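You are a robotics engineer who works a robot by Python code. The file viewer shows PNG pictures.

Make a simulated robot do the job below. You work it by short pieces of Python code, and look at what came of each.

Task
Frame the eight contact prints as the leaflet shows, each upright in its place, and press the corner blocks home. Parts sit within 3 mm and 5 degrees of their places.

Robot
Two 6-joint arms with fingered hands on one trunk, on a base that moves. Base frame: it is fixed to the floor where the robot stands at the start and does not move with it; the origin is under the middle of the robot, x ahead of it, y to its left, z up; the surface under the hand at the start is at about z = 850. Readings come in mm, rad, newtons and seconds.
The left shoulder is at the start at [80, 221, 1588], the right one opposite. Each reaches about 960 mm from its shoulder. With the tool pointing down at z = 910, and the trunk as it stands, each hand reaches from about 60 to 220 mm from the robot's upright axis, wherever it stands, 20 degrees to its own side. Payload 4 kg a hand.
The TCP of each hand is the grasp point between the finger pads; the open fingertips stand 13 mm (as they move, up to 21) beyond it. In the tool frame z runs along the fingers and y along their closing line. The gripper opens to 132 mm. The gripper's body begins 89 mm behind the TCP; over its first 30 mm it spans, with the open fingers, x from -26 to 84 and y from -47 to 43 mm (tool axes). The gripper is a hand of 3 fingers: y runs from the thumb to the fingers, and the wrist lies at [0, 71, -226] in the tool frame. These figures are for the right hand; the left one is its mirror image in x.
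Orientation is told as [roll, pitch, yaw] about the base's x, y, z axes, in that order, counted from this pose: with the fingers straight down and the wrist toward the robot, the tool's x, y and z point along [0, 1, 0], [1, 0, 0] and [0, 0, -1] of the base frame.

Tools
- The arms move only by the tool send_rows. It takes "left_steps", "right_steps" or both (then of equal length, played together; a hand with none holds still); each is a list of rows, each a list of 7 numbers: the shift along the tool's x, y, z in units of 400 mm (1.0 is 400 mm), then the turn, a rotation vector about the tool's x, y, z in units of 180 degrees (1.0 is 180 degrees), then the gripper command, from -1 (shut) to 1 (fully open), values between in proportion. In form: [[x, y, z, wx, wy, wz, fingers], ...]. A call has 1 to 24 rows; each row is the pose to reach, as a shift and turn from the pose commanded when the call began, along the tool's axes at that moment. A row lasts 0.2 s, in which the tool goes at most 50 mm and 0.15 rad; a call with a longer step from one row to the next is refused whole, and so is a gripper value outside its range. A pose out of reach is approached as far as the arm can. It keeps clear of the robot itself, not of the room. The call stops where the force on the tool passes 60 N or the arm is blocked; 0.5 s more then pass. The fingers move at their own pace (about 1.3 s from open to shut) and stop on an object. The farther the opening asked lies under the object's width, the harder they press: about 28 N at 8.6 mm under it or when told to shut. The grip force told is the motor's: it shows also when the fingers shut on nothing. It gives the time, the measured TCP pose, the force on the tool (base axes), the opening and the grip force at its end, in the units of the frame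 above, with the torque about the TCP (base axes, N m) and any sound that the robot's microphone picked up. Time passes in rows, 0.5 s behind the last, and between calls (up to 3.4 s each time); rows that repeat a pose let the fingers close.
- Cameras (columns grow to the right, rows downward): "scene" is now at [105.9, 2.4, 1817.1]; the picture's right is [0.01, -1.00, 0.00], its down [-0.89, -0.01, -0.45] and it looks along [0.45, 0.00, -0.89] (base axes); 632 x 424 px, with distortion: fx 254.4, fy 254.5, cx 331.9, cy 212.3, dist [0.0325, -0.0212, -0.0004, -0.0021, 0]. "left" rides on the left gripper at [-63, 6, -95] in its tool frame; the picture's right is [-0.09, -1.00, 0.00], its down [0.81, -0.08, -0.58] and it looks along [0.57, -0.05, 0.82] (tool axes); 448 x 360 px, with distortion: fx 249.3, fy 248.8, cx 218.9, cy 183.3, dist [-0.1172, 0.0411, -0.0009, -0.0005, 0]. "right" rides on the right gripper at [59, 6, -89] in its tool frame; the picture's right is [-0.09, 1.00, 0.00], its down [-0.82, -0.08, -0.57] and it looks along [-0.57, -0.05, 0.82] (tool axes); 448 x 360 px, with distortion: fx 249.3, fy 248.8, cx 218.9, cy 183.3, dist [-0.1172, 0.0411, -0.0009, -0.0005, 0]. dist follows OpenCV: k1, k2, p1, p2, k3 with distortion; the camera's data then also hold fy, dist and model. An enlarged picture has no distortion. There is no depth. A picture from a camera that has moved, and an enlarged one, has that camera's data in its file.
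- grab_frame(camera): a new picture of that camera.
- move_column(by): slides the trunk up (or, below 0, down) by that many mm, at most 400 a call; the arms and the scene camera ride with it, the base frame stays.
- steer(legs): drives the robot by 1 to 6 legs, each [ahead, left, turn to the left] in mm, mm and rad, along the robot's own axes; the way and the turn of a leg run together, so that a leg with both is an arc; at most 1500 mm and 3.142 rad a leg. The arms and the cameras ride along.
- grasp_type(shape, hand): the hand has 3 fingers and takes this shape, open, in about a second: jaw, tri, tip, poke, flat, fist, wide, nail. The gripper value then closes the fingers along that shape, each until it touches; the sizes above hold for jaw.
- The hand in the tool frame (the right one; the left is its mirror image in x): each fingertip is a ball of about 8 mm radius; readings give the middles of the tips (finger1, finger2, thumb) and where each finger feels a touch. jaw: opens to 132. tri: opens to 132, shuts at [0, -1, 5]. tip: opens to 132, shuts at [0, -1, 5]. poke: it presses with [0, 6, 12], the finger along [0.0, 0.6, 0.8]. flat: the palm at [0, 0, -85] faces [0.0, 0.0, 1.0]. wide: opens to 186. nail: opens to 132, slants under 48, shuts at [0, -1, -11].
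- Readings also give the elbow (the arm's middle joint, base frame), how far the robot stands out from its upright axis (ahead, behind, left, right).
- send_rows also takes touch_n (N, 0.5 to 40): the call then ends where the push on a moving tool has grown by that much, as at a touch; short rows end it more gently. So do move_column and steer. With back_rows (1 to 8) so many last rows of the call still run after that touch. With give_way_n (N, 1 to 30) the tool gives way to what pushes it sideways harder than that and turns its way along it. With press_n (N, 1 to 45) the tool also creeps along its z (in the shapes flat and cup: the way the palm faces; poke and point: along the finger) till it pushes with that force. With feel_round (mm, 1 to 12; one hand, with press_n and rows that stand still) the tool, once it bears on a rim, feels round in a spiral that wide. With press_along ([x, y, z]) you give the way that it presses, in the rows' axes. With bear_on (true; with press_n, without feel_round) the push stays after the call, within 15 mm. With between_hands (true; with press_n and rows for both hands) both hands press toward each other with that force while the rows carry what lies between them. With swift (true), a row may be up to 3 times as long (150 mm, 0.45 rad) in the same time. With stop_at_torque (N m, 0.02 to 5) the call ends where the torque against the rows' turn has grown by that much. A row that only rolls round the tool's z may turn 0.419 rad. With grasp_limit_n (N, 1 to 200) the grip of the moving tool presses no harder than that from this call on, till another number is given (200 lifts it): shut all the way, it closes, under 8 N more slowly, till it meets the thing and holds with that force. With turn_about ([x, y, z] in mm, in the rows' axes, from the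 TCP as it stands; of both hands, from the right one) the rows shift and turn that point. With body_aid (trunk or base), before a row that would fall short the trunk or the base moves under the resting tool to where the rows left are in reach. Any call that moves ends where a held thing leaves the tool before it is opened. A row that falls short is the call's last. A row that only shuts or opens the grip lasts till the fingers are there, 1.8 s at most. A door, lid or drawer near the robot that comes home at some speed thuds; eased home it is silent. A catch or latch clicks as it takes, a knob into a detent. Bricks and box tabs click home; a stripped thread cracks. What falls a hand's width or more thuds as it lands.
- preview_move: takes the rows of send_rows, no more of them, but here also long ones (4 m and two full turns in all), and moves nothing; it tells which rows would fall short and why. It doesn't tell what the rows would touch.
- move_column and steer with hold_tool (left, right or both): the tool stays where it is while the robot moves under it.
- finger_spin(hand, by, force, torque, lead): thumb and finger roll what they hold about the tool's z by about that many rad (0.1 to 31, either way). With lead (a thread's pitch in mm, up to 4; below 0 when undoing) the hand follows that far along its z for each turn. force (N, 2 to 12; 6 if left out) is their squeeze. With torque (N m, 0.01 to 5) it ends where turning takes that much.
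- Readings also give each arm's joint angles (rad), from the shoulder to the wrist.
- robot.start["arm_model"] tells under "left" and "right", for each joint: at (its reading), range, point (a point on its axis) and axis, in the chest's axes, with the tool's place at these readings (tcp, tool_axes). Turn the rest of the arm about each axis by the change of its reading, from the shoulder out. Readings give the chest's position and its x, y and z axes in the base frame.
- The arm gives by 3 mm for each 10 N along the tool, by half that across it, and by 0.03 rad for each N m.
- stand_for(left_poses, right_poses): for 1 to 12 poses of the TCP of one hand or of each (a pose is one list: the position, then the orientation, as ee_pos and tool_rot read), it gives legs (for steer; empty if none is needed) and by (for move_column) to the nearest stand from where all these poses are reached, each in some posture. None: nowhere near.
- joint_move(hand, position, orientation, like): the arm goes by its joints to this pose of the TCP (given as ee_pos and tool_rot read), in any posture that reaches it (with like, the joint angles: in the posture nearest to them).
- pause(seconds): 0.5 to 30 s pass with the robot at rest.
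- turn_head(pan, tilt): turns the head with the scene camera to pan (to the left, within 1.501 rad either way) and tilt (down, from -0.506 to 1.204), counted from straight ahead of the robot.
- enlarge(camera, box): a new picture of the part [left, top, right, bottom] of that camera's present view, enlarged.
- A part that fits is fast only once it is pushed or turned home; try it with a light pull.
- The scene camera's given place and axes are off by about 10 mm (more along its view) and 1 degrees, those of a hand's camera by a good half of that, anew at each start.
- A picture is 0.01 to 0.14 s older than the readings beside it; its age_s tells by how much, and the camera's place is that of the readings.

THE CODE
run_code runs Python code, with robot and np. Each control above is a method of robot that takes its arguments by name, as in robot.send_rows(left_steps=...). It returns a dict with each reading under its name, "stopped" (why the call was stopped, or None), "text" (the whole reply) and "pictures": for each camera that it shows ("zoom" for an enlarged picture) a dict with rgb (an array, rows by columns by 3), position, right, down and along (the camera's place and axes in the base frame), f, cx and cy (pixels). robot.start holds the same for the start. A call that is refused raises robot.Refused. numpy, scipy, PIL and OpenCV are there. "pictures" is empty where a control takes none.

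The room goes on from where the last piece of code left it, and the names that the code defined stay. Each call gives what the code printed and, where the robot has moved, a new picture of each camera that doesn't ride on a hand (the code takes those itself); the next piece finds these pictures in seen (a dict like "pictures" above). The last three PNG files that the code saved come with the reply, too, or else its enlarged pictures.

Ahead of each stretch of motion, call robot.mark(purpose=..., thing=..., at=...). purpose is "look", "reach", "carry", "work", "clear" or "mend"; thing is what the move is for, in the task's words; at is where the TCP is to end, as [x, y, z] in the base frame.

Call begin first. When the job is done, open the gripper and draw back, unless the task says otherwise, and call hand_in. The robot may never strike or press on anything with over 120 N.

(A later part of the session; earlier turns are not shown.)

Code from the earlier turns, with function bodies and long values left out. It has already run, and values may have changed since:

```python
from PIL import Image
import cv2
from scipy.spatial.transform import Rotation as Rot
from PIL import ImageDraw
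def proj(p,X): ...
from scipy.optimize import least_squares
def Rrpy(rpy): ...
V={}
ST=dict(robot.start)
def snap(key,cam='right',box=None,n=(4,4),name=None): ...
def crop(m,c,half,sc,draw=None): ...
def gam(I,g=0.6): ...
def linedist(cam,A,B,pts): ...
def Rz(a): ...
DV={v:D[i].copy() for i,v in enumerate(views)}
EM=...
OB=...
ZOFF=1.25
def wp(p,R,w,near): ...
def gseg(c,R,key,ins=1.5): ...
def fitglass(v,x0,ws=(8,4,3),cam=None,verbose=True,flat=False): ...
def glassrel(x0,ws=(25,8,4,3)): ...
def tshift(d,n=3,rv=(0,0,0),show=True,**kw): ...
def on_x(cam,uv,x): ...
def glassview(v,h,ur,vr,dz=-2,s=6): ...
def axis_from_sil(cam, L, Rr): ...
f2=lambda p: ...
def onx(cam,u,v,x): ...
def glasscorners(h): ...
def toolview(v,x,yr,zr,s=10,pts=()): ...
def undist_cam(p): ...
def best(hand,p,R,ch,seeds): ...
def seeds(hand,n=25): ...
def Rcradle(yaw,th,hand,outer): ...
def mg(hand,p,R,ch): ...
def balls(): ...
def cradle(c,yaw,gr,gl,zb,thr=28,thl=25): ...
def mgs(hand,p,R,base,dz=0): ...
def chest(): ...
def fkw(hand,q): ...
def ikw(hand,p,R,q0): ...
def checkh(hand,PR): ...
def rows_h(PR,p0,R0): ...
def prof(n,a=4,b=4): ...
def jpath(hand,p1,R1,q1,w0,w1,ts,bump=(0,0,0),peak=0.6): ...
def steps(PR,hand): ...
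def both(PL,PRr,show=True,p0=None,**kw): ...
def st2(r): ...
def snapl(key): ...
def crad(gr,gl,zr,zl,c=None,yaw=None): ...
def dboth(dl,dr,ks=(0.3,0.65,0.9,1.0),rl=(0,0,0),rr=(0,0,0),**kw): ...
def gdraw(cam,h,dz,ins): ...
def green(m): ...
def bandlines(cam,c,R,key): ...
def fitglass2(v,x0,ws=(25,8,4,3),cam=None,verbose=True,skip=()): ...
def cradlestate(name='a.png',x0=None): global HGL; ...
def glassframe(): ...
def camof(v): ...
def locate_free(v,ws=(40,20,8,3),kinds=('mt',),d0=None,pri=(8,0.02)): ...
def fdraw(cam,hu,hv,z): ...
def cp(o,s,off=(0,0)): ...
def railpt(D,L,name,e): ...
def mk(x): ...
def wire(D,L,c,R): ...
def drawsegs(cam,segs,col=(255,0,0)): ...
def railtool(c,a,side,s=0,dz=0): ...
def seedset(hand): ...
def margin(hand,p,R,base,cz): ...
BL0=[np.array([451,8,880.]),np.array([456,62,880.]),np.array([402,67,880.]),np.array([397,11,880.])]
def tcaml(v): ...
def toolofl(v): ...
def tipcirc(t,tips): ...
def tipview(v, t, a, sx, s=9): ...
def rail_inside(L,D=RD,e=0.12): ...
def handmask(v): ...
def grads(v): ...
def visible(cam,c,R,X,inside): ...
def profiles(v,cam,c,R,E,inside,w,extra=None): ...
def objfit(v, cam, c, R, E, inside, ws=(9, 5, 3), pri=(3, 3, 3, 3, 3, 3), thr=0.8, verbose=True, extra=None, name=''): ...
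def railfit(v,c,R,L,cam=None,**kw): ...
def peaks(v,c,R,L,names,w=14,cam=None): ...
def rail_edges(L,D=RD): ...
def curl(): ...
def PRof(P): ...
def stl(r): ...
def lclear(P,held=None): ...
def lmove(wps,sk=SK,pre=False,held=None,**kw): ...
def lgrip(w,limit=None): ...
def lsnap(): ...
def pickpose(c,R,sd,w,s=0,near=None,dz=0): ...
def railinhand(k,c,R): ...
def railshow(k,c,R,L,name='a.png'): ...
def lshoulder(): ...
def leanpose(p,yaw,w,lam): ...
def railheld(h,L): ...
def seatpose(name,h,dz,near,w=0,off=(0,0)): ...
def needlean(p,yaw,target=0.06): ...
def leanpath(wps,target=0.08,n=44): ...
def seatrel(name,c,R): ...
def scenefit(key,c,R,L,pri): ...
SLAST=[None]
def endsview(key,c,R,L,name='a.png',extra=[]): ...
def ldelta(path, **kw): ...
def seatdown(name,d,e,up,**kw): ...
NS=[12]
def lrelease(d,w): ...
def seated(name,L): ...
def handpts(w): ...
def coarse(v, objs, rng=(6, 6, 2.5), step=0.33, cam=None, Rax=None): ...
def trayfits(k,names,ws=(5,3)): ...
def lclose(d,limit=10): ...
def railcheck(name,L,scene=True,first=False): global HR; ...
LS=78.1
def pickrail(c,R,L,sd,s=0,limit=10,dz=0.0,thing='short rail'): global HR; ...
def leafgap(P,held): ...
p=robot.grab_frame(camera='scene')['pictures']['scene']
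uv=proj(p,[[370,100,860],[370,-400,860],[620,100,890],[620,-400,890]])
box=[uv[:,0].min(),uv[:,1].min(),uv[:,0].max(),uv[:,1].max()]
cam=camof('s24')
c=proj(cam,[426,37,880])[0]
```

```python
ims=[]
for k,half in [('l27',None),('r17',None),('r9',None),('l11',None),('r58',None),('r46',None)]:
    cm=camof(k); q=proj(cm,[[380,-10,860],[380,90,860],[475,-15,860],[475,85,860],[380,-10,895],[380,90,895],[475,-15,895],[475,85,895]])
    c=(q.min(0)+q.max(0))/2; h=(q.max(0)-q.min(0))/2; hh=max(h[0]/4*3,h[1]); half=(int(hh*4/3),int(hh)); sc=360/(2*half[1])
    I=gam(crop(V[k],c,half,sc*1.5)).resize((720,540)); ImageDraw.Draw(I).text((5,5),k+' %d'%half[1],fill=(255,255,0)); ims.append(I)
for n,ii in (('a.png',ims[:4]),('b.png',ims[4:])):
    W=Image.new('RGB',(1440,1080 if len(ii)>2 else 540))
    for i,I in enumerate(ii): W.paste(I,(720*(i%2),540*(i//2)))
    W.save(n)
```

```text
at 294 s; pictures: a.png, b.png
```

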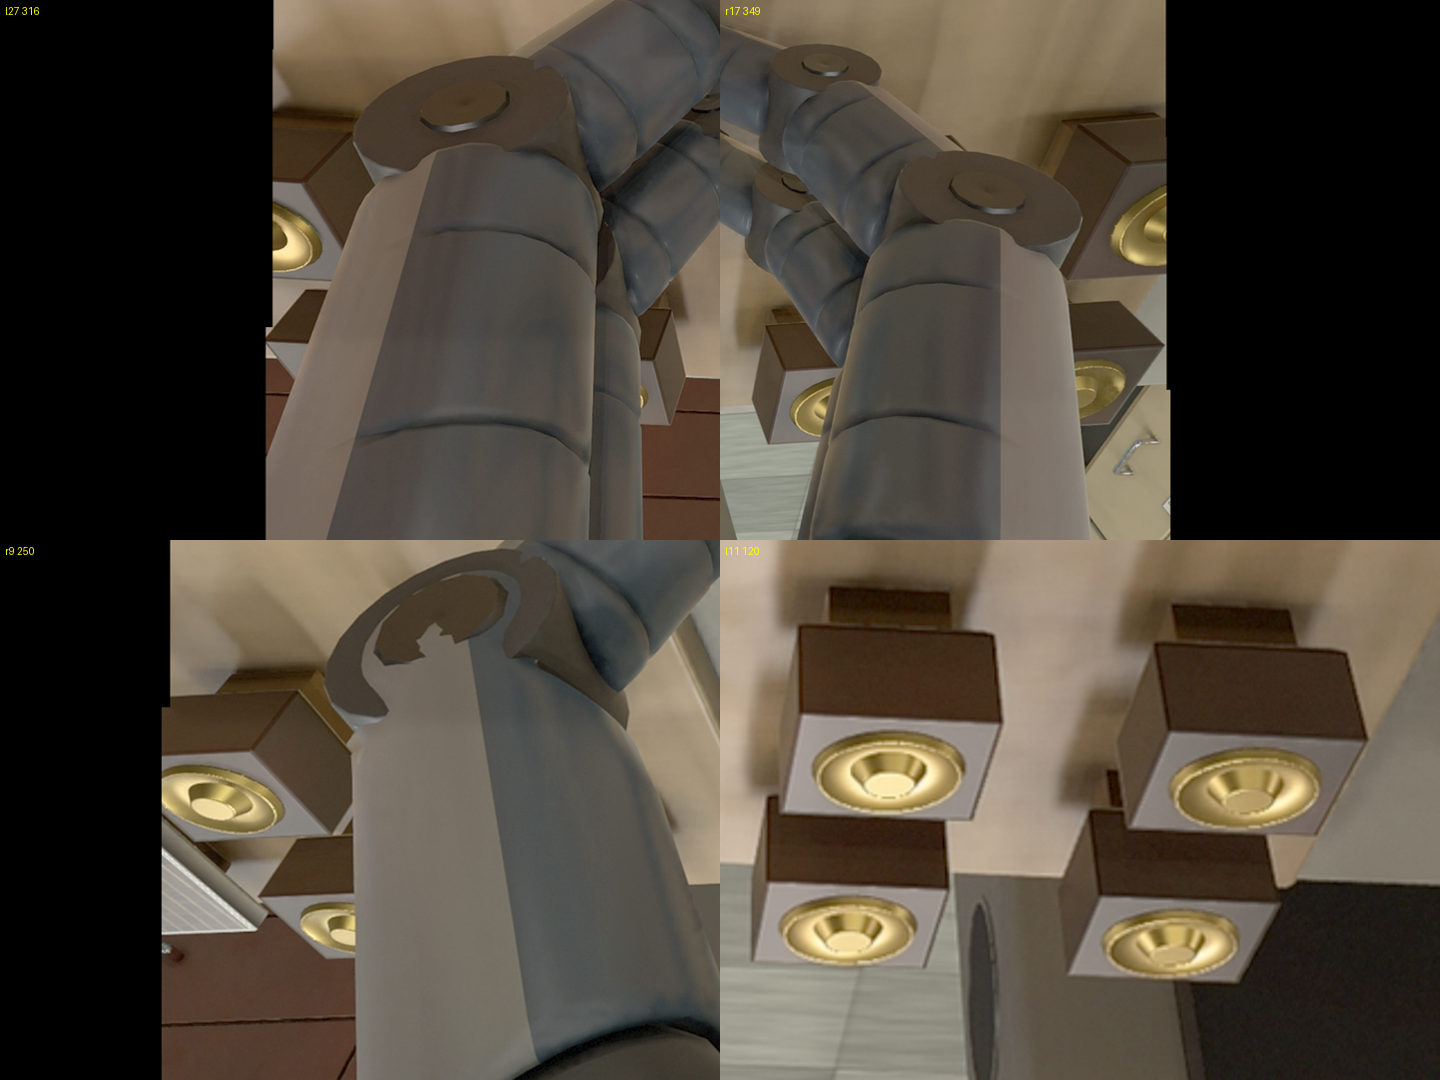

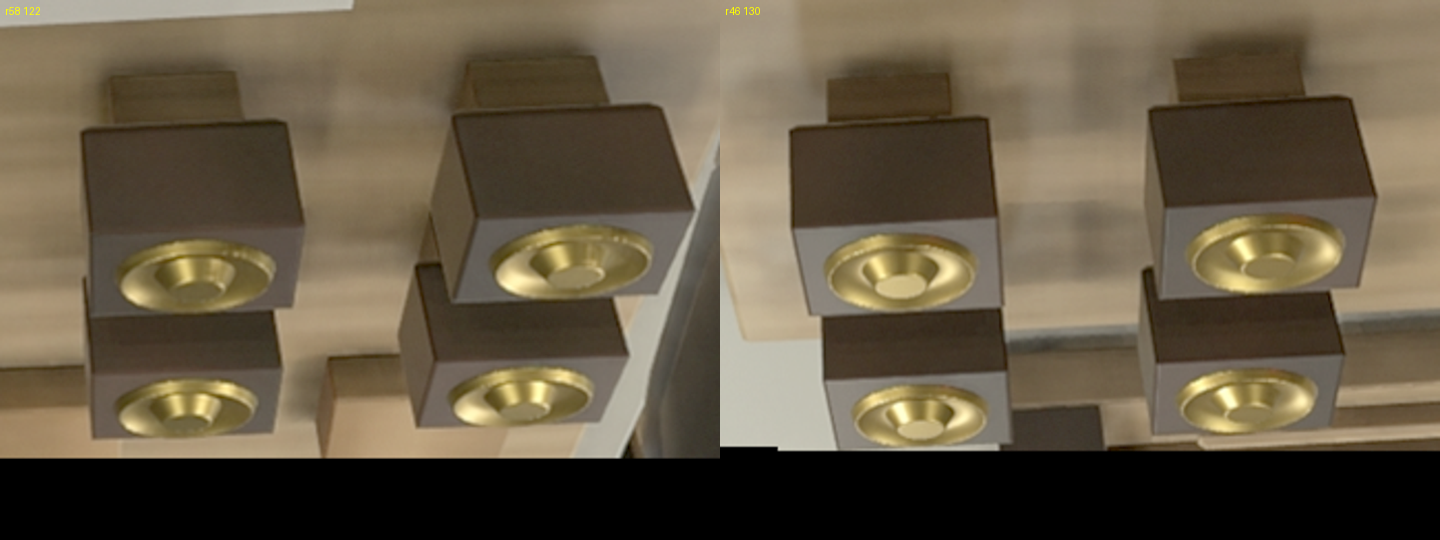

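```python
def blkE(a,h,bottom=True):
    E=[]; S=[(1,1),(-1,1),(-1,-1),(1,-1)]
    for i in range(4):
        p,q=np.array(S[i])*a,np.array(S[(i+1)%4])*a
        E.append((np.r_[p,h],np.r_[q,h],'top')); E.append((np.r_[p,1.0],np.r_[p,h],'ver'))
        if bottom: E.append((np.r_[p,0.3],np.r_[q,0.3],'bot'))
    return E
def blkin(a,h): return lambda X:(abs(X[...,0])<a-0.15)&(abs(X[...,1])<a-0.15)&(X[...,2]>0.5)&(X[...,2]<h-0.15)
def blkshow(views,objs,name='a.png',a=15.5,h=20):
    W=Image.new('RGB',(1440,1080))
    for i,k in enumerate(views):
        cm=camof(k); segs=[(c+R@A,c+R@B) for c,R in objs for A,B,_ in blkE(a,h)]; q=proj(cm,np.array([s for sg in segs for s in sg]))
        c=(q.min(0)+q.max(0))/2; hh=(q.max(0)-q.min(0))/2*1.1; hh=max(hh[0]/4*3,hh[1]); half=(int(hh*4/3),int(hh))
        I=gam(crop(V[k],c,half,540/(2*half[1]),drawsegs(cm,segs))).resize((720,540)); ImageDraw.Draw(I).text((5,5),k,fill=(255,255,0)); W.paste(I,(720*(i%2),540*(i//2)))
    W.save(name)
blkshow(['s24','r58','r19','l27'],[(np.r_[b[:2],870.],Rz(-4.9)) for b in BL0])
```

```text
at 294 s; pictures: a.png
```

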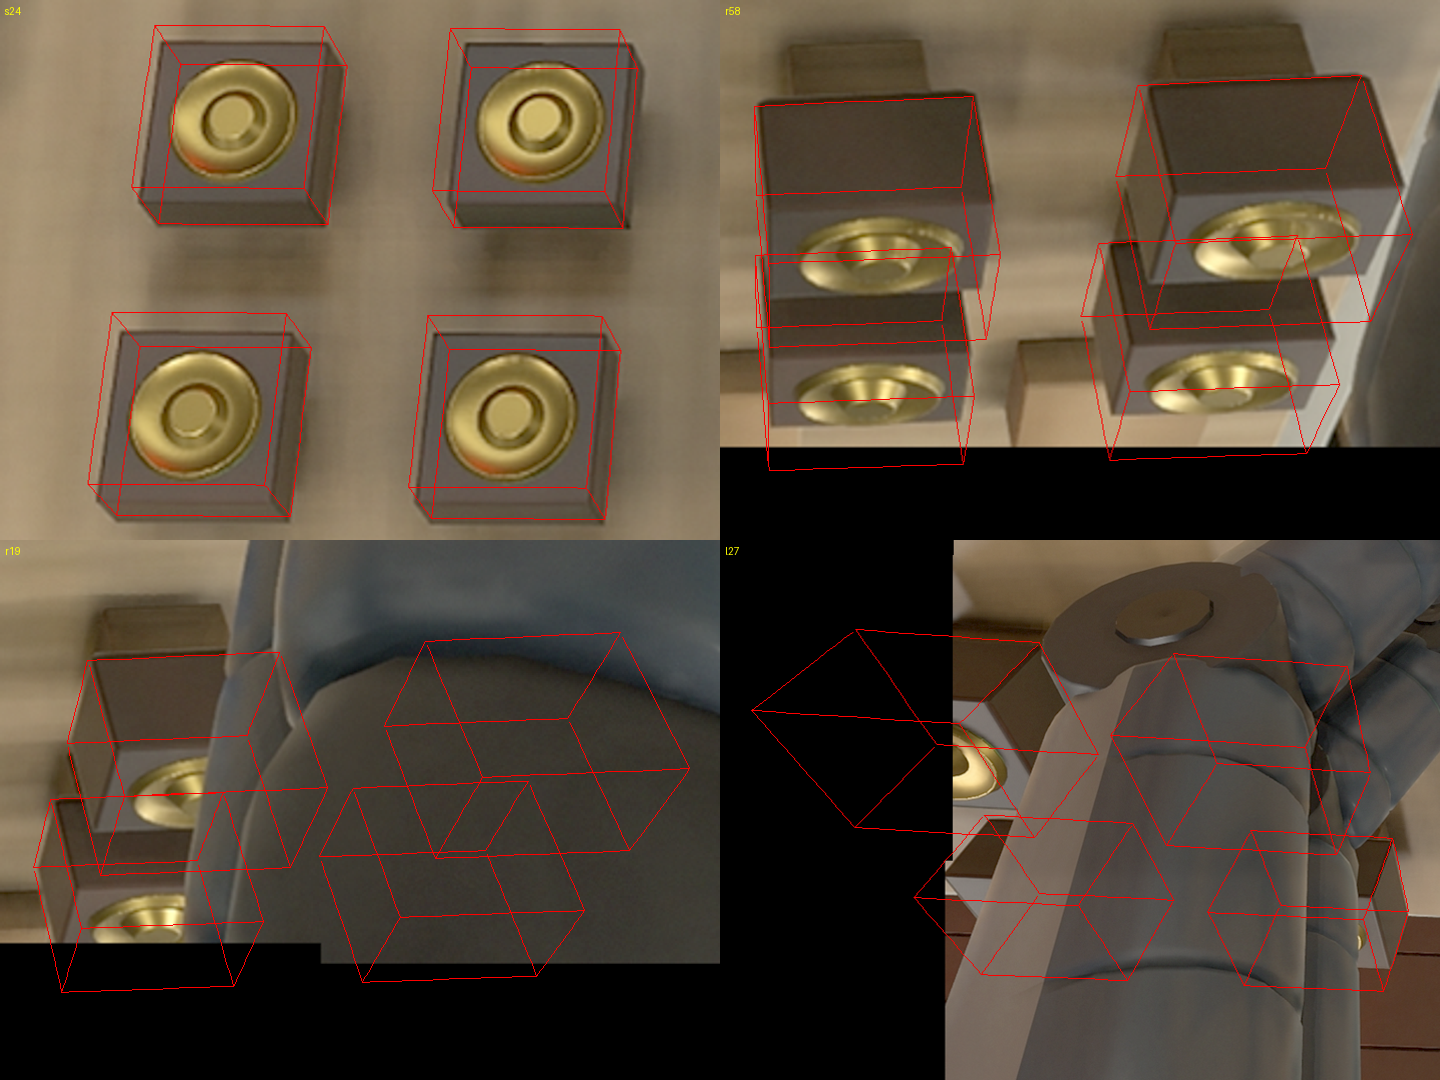

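```python
BV=['s24','r58','r59','r57','r19','l27','l26','r9','r7']
x=np.r_[15.,14.,869.8,np.array([[b[0]-0.7,b[1]-0.5,-4.9] for b in BL0]).ravel(),np.zeros(3*len(BV))]
def unp(x): return x[0],x[1],[(np.r_[x[3+3*i:5+3*i],x[2]],Rz(x[5+3*i])) for i in range(4)],x[15:].reshape(-1,3)
def edgept(s,g,w,thr=0.8):
    gw_=g*np.exp(-0.5*(s/w)**2); k=np.argmax(gw_[3:-3])+3
    while 1<k<len(s)-2 and max(g[k-1],g[k+1])>g[k]: k+=1 if g[k+1]>g[k-1] else -1
    if k<=2 or k>=len(s)-3 or g[k]<thr: return None
    den=g[k-1]-2*g[k]+g[k+1]; return s[k]+(0.25*(g[k-1]-g[k+1])/den if den<0 else 0),min(1,np.sqrt(g[k]/4))
def occl(objs,i,a,h):
    def f(cam,Xw):
        d=cam['position']-Xw; d/=np.linalg.norm(d,axis=1)[:,None]; s=np.arange(2,120,1.0); Pn=Xw[:,None]+d[:,None]*s[None,:,None]; ok=np.ones(len(Xw),bool)
        for j,(c,R) in enumerate(objs):
            if j!=i: Q=(Pn-c)@R; ok&=~((abs(Q[...,0])<a+1)&(abs(Q[...,1])<a+1)&(Q[...,2]>-1)&(Q[...,2]<h+1)|((np.hypot(Q[...,0],Q[...,1])<12.5)&(Q[...,2]>0)&(Q[...,2]<h+5))).any(1)
        c,R=objs[i]; Q=(Pn-c)@R; rr=np.hypot(Q[...,0],Q[...,1]); ok&=~(((rr<12.5)&(Q[...,2]>h)&(Q[...,2]<h+2.5))|((rr<6)&(Q[...,2]>h)&(Q[...,2]<h+5.5))).any(1)
        return ok
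    return f
CM={k:camof(k) for k in BV}
for w in (8,5,3):
    a,h,objs,sh=unp(x); em=[]
    for vi,k in enumerate(BV):
        for i,(c,R) in enumerate(objs):
            E=blkE(a,h)
            for A,B,nm_,p,nn,s,g in profiles(k,CM[k],c+sh[vi],R,E,blkin(a,h),w,occl(objs,i,a,h)):
                e=edgept(s,g,w)
                if e: em.append((vi,i,[j for j,q in enumerate(E) if q[0] is A][0],p+nn*e[0],e[1]))
    def res(x,raw=False):
        a,h,objs,sh=unp(x); E=blkE(a,h); o=np.array([linedist(CM[BV[vi]],objs[i][0]+sh[vi]+objs[i][1]@E[j][0],objs[i][0]+sh[vi]+objs[i][1]@E[j][1],p[None])[0] for vi,i,j,p,_ in em])
        if raw: return o
        o=o/max(0.6,w/4); return np.r_[np.array([e[4] for e in em])*np.sign(o)*np.sqrt(2*np.log1p(o**2/2)),x[15:]/0.5]
    x=least_squares(res,x,x_scale='jac').x; print(w,len(em),round(1.48*np.median(abs(res(x,True))),2),x[:3])
BA,BH,BLK,sh=unp(x); print(x[3:15].reshape(4,3)); print(sh)
blkshow(['s24','r58','r9','l27'],BLK,a=BA,h=BH)
```

```text
8 112 0.72 [ 15.41  14.39 869.96]
5 110 0.46 [ 15.41  14.41 870.02]
3 109 0.37 [ 15.42  14.43 870.05]
[[450.59   6.14  -5.39]
 [455.21  61.78  -4.86]
 [400.56  66.58  -5.64]
 [395.85  10.81  -3.1 ]]
[[ 0.07  0.52  0.15]
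 [ 0.1  -0.05  0.01]
 [ 0.1  -0.09 -0.05]
 [ 0.12  0.17  0.23]
 [ 0.    0.    0.  ]
 [-0.02 -0.16 -0.16]
 [-0.65 -0.6  -0.05]
 [ 0.1   0.2  -0.09]
 [ 0.17  0.02 -0.04]]
at 294 s; pictures: a.png
```

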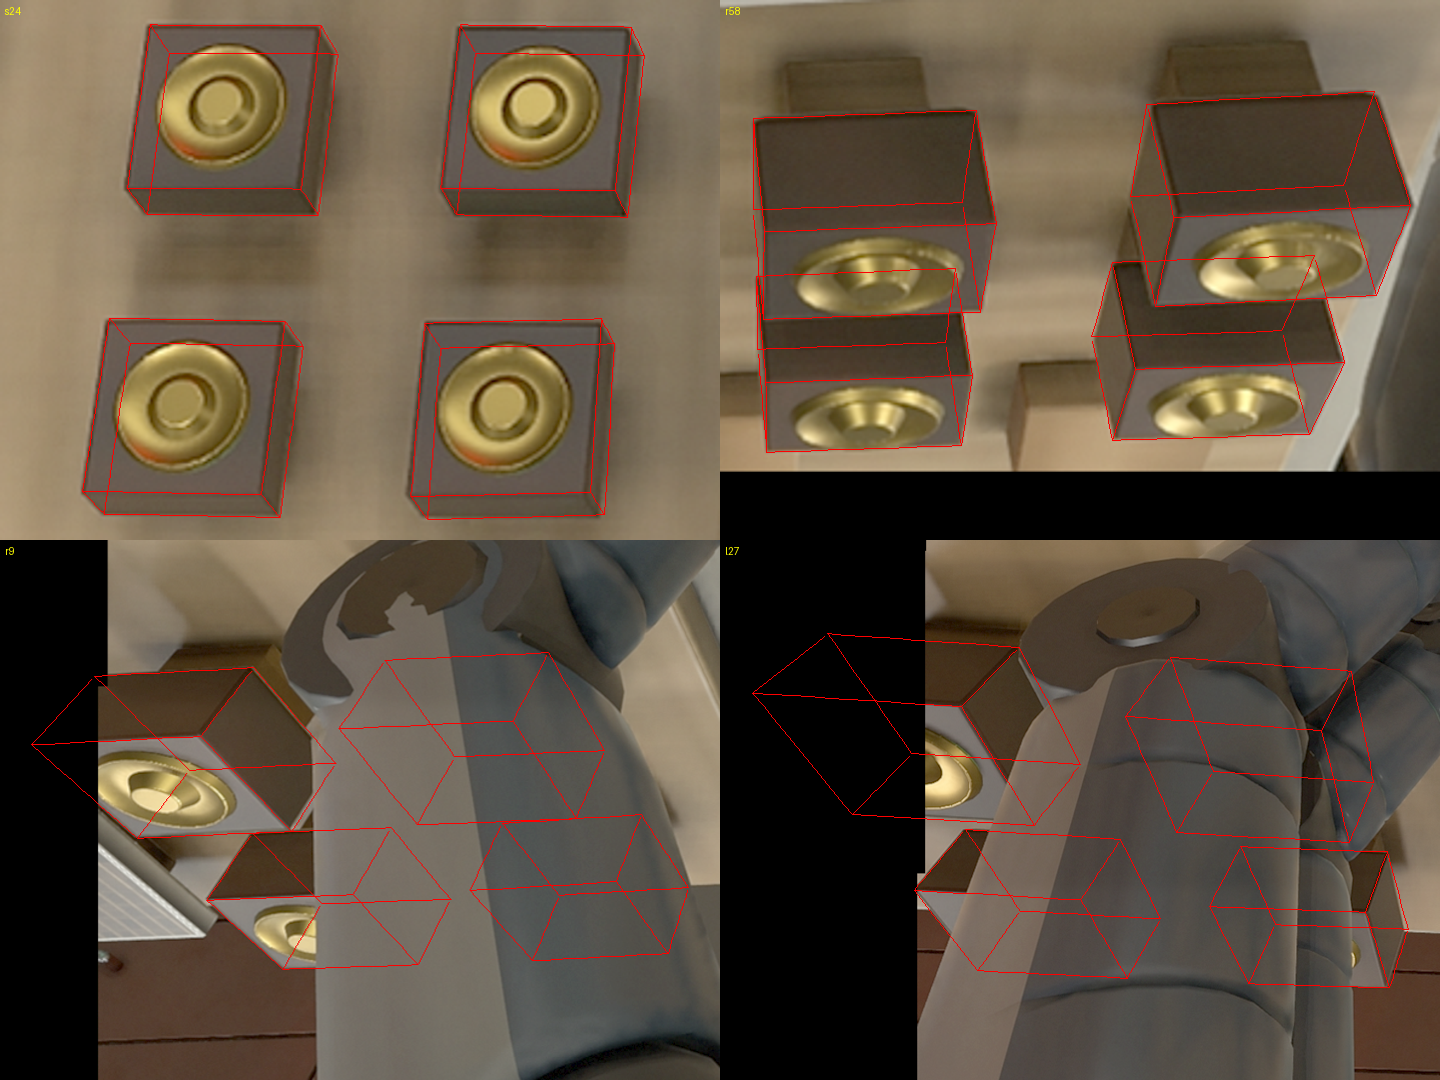

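```python
for k in V:
    if k[0]=='r' and k[1:].isdigit() and 'tips' in V[k]:
        t=V[k]['tips']; print(k,np.round(t,1).tolist(),np.round(V[k]['tcp'],1))
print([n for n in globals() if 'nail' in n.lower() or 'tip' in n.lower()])
```

```text
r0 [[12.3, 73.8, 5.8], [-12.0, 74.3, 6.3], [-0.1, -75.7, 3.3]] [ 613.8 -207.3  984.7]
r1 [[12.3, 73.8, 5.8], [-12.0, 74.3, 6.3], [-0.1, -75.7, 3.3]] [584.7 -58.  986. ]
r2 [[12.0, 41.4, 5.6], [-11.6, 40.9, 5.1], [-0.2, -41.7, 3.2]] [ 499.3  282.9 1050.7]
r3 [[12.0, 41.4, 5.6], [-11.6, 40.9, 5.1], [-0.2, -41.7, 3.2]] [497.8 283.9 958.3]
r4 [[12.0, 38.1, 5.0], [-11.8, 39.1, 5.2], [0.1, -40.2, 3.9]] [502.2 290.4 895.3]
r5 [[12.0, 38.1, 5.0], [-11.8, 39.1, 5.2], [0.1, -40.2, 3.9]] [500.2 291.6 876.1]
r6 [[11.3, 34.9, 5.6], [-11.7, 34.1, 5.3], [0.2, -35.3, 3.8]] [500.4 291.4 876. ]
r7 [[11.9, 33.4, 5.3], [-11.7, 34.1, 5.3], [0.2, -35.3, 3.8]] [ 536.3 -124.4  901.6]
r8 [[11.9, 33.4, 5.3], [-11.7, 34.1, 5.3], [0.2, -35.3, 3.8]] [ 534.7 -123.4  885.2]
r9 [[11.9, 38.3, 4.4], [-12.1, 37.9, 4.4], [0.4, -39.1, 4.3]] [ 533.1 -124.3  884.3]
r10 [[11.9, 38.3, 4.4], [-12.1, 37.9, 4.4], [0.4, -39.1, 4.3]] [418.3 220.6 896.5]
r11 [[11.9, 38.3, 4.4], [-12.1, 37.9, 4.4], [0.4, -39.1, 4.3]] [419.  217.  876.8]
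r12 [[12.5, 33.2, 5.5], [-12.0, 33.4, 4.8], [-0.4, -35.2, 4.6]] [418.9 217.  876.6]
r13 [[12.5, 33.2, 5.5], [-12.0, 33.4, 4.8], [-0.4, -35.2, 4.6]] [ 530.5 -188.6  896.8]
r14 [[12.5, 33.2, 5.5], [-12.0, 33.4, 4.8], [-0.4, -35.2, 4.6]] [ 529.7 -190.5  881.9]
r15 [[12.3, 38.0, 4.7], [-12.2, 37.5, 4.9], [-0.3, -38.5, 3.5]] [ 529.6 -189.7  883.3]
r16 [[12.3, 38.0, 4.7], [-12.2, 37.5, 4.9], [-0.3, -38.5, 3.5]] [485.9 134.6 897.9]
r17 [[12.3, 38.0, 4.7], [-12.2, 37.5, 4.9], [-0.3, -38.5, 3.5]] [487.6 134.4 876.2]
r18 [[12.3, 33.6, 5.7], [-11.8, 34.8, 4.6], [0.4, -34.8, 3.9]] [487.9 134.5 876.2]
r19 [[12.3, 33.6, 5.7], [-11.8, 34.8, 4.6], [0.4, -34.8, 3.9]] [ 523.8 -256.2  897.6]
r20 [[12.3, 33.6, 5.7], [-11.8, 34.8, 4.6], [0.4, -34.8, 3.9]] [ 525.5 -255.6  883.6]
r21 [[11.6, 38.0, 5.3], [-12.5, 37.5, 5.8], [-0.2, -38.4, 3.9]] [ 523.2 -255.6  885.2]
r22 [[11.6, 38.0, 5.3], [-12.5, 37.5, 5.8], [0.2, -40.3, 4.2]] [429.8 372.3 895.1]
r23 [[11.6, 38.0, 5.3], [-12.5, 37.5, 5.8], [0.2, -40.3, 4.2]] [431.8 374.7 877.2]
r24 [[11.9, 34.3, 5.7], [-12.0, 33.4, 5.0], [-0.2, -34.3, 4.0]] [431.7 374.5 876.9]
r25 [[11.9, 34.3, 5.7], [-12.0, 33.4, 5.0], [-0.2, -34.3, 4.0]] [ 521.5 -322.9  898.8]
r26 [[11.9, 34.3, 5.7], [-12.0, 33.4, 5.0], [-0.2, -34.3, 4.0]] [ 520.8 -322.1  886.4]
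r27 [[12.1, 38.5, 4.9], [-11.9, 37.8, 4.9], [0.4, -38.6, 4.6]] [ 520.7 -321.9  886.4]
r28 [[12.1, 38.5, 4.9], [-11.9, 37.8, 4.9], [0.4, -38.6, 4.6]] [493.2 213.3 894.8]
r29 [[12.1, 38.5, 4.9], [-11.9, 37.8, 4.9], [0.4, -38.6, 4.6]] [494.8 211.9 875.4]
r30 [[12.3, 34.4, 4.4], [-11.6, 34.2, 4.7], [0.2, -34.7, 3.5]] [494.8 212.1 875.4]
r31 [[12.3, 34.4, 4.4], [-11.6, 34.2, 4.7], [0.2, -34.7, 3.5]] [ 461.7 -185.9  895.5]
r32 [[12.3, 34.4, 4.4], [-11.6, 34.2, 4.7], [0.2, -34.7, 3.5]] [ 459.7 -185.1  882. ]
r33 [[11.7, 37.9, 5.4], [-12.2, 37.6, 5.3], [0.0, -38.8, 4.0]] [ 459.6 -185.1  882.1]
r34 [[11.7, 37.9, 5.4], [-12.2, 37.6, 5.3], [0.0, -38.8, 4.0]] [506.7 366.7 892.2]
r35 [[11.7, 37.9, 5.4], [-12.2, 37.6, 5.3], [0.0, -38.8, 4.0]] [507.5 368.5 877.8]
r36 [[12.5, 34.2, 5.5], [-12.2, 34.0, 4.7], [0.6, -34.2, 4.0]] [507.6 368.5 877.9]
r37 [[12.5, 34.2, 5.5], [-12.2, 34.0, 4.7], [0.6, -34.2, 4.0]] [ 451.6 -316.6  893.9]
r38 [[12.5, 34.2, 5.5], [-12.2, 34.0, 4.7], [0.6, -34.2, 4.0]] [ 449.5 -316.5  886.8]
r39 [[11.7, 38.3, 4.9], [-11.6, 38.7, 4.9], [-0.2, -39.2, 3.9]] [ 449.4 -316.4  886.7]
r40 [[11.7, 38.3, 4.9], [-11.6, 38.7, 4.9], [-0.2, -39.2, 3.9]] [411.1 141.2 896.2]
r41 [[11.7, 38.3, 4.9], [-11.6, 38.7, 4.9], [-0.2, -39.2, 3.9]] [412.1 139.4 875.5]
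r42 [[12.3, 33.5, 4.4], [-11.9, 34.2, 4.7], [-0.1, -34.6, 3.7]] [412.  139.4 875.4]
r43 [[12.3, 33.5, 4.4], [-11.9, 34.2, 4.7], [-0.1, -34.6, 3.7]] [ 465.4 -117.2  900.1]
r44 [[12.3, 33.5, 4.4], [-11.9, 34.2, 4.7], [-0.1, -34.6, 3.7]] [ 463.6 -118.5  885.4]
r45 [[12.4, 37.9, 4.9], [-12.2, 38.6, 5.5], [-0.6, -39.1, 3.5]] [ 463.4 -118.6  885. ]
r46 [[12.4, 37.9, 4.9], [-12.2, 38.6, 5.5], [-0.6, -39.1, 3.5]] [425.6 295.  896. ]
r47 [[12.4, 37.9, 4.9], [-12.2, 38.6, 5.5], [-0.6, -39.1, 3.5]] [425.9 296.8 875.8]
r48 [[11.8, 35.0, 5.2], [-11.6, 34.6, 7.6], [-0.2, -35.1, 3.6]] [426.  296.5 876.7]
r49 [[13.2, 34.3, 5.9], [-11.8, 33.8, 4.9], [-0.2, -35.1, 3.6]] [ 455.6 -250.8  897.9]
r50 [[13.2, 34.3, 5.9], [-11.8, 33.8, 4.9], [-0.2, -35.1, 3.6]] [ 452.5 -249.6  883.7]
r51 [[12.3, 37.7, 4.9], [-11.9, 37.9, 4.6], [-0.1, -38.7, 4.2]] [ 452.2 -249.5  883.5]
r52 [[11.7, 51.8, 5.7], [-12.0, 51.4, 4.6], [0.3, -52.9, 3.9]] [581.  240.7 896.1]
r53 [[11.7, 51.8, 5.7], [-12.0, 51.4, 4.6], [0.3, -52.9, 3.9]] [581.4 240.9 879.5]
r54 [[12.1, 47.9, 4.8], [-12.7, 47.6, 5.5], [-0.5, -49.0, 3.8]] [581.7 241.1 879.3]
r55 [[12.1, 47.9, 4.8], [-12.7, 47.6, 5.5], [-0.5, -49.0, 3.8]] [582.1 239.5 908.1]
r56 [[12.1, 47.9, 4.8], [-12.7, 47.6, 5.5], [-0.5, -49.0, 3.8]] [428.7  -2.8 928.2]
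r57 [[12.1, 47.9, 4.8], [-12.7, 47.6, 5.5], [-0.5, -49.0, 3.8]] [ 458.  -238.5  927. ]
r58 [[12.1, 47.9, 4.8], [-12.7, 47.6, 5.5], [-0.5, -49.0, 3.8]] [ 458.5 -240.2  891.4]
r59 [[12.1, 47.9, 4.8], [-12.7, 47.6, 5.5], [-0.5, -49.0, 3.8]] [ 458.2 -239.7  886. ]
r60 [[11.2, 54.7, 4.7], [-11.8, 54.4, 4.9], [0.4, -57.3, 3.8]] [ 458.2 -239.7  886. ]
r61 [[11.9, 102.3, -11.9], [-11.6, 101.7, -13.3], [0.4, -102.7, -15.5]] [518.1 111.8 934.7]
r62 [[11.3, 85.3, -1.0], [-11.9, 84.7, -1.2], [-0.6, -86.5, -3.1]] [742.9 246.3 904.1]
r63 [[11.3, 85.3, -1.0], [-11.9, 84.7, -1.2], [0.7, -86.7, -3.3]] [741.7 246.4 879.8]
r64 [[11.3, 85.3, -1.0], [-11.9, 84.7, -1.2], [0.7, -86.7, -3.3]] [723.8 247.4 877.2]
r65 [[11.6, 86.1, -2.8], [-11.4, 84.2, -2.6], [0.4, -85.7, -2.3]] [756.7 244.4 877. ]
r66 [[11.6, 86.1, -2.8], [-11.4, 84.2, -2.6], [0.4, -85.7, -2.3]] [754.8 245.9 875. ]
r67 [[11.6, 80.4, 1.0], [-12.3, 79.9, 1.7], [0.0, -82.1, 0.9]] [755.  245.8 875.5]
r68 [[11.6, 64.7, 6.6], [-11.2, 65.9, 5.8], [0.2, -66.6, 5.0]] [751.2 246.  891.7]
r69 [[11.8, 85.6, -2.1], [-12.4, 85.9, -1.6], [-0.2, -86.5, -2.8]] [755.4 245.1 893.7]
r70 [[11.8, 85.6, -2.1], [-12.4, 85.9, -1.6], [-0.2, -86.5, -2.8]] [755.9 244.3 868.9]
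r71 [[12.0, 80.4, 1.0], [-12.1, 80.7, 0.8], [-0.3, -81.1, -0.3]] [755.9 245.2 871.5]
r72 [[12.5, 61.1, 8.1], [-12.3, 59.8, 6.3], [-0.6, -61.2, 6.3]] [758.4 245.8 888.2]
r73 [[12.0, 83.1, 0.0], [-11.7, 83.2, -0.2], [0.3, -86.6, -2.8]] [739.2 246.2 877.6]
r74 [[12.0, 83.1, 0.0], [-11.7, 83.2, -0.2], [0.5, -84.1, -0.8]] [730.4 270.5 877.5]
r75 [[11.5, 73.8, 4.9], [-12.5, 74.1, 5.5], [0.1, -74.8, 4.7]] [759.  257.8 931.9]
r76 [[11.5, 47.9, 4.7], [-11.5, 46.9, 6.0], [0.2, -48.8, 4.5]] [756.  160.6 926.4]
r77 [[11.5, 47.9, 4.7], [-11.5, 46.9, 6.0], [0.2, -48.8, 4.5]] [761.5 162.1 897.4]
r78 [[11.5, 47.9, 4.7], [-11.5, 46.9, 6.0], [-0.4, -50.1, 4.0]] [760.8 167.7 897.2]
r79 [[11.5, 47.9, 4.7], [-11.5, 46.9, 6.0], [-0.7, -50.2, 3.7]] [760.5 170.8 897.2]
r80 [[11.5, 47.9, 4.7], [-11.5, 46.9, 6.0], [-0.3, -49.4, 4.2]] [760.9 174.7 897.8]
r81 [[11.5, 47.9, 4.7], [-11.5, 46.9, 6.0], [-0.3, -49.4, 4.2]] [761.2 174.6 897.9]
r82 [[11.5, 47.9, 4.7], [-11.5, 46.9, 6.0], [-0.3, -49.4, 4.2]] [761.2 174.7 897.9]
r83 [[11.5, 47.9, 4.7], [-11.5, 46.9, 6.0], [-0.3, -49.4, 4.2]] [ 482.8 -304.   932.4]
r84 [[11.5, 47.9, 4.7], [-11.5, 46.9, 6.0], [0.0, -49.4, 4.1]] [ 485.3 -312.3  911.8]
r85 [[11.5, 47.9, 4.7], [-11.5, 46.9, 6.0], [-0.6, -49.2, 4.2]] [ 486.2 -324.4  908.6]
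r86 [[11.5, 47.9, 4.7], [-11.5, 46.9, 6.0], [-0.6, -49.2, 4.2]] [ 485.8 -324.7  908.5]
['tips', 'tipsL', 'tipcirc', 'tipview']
at 294 s; pictures: none, as the robot has not moved
```

```python
r=robot.enlarge(camera='scene',box=[300,160,382,188]); Image.fromarray(r['pictures']['zoom']['rgb']).save('z0.png'); print(r['pictures']['zoom']['rgb'].shape)
z1=robot.enlarge(camera='scene',box=[338,161,380,188])['pictures']['zoom']['rgb']; z2=robot.enlarge(camera='scene',box=[376,161,418,188])['pictures']['zoom']['rgb']; z3=robot.enlarge(camera='scene',box=[376,138,420,165])['pictures']['zoom']['rgb']
p=robot.grab_frame(camera='right')['pictures']['right']; print(p['position'],p['along'])
W=Image.new('RGB',(1440,1080))
for i,a_ in enumerate([z1,z2,z3,p['rgb']]): W.paste(Image.fromarray(a_).resize((720,540),Image.BICUBIC),(720*(i%2),540*(i//2)))
W.save('a.png')
```

```text
(421, 632, 3)
[ 352.4 -661.5 1019.2] [ 0.67 -0.51 -0.53]
at 294 s; pictures: z0.png, a.png
```

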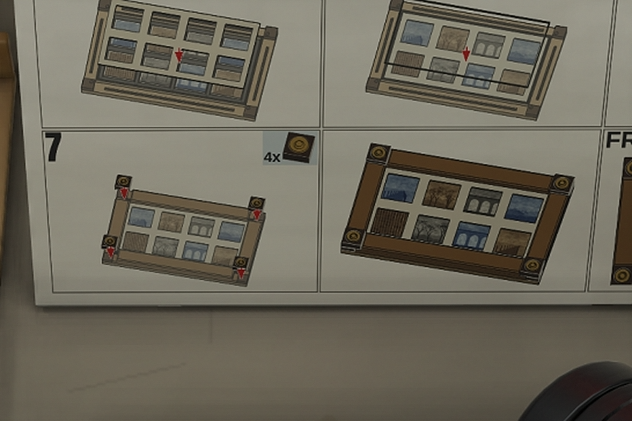

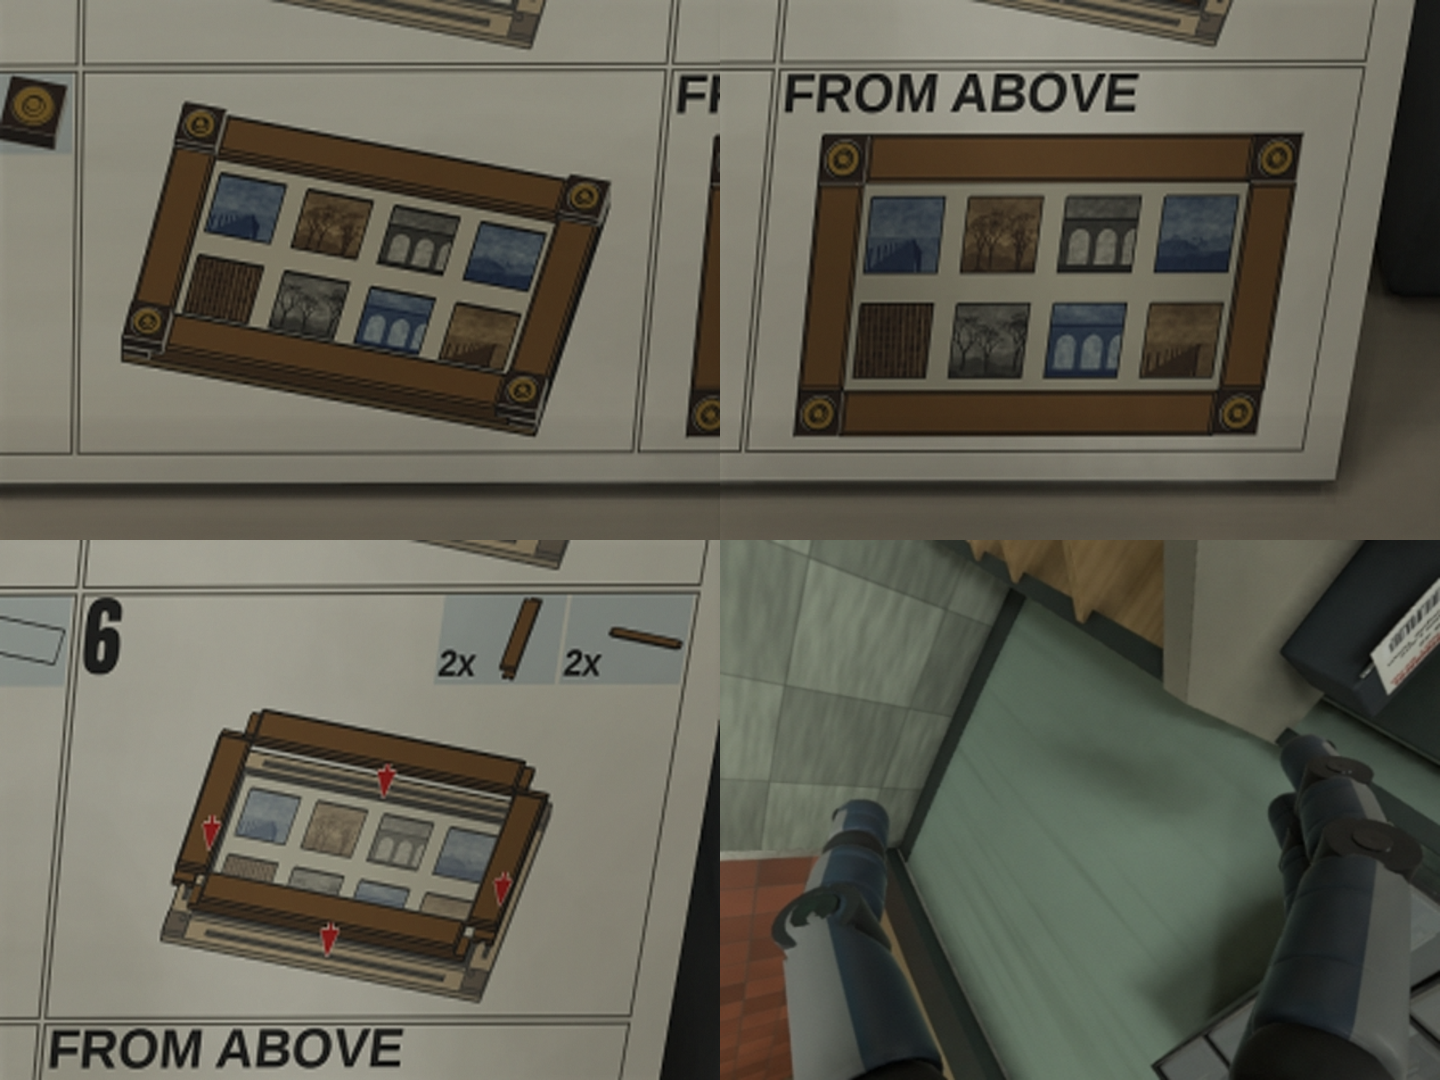

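```python
print('ZOFF',ZOFF)
def sideprof(k,x,y0,y1,s=9):
    t=tcaml(k); ys=np.arange(y0,y1,1/s); zs=np.arange(-40,20,1/s); Y,Z_=np.meshgrid(ys,zs); P=np.stack([np.full(Y.size,x),Y.ravel(),Z_.ravel()],1)
    uv=proj(t,P).astype(np.float32).reshape(Y.shape+(2,)); I=gam(Image.fromarray(cv2.remap(V[k]['rgb'],uv[...,0],uv[...,1],cv2.INTER_CUBIC)),0.5); d=ImageDraw.Draw(I)
    for y in range(int(np.ceil(y0/10))*10,int(y1),10): d.line([((y-y0)*s,0),((y-y0)*s,I.height)],fill=(255,255,0)); d.text(((y-y0)*s+2,2),str(y),fill=(255,255,0))
    for z in range(-40,20,10): d.line([(0,(z+40)*s),(I.width,(z+40)*s)],fill=(0,255,0)); d.text((2,(z+40)*s+2),str(z),fill=(0,255,0))
    return I
W=Image.new('RGB',(1440,1080))
for j,k in enumerate(['l35','l33']):
    W.paste(sideprof(k,0,-80,0),(0,540*j)); W.paste(sideprof(k,-11.7,0,80),(720,540*j))
W.save('a.png'); print(ST['left_fingertips'])
```

```text
ZOFF 1.25
[[-11.3, 27.2, 5.8], [11.9, 26.9, 4.9], [-0.2, -28.0, 4.6]]
at 294 s; pictures: a.png
```

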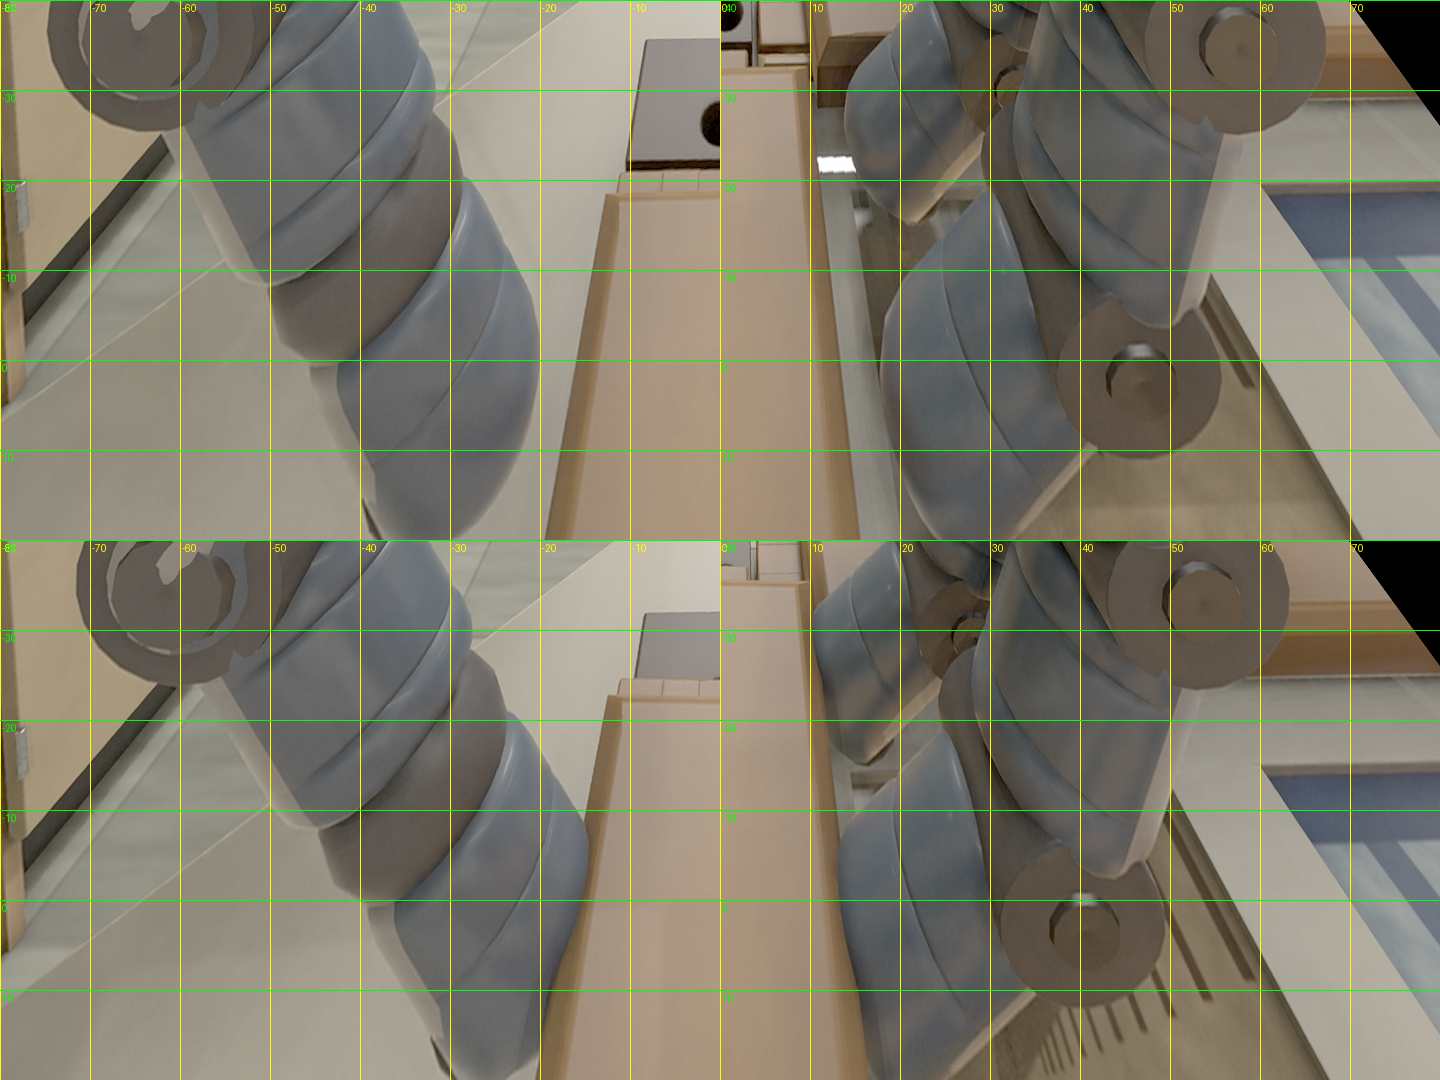

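```python
OB['blocks']=(-105,-10,-225,-135,890.5)
def blkpick(c,R,up=0,w=38,d=0.25,tilt=0):
    yaw=np.degrees(np.arctan2(R[1,0],R[0,0]))+90; Rt=Rrpy(np.radians([0,0,yaw])); Rt=Rt@Rot.from_euler('x',tilt,degrees=True).as_matrix()
    p=c+[0,0,BH-d+up]-Rt@np.array([0,-0.6,3.9]); return wp(p,Rt,w,86)
c0=curl(); print(c0)
hv=blkpick(*BLK[3],up=22); print(hv)
w1=np.array(c0); w1[2]+=26; w1[6]=38
w2=np.r_[0.75*c0[:2]+0.25*hv[:2],932,0,0,86,38]; w3=np.r_[0.1*c0[:2]+0.9*hv[:2],928,hv[3:]]
WP=[c0,w1,w2,w3,hv]; P=lmove(WP,pre=True); print(np.round(P[:,:3]))
```

```text
[ 434.18 -361.08  886.6    -2.82    0.08   85.58   39.  ]
[395.88  11.41 910.13   0.     0.    86.9   38.  ]
[14] step 42.2 0.017 
 margin [0.69, 0.67, 0.67, 0.65, 0.58, 0.53, 0.48, 0.43, 0.37, 0.3, 0.24, 0.22, 0.2, 0.2] 
 clear [-7, 9, 18, 25, 31, 32, 32, 31, 30, 30, 20, 12, 6, 5] 
 q [ 0.09 -0.29  0.    2.12  0.72 -1.81  1.68] every row is in reach
[[ 434. -361.  893.]
 [ 434. -359.  908.]
 [ 432. -337.  918.]
 [ 428. -304.  924.]
 [ 424. -262.  930.]
 [ 420. -221.  931.]
 [ 415. -179.  931.]
 [ 411. -137.  930.]
 [ 407.  -95.  929.]
 [ 403.  -55.  928.]
 [ 400.  -24.  925.]
 [ 397.   -3.  917.]
 [ 396.    8.  912.]
 [ 396.   11.  910.]]
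at 294 s; pictures: scene
```

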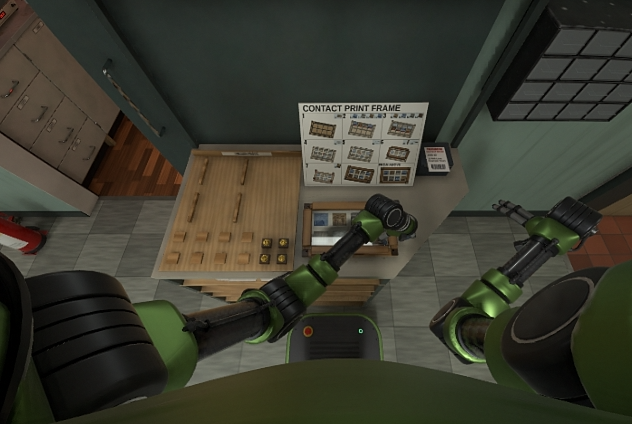

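```python
robot.mark(purpose='reach',thing='corner block 1',at=[float(a) for a in hv[:3]])
lmove(WP)
k=lsnap(); print(curl()); cm=camof(k)
segs=[(c+R@A,c+R@B) for c,R in BLK for A,B,_ in blkE(BA,BH)]
H_,W_=V[k]['rgb'].shape[:2]; gam(crop(V[k],(W_/2,H_/2),(W_//2,H_//2),1344/W_,drawsegs(cm,segs))).save('a.png')
Image.fromarray((handmask(k)*255).astype(np.uint8)).resize((672,540)).save('b.png')
```

```text
t 297.5 stop None | L [397.5, 10.3, 909.5] [ 0.17 -0.23 86.63] F [-0.2, -0.4, -0.2] T [0.01, -0.01, 0.04] w 37.4 gf 0.0 touch None chest z 1456.4
[397.52  13.31 909.7    0.14  -0.12  86.6   38.  ]
at 298 s; pictures: scene, a.png, b.png
```

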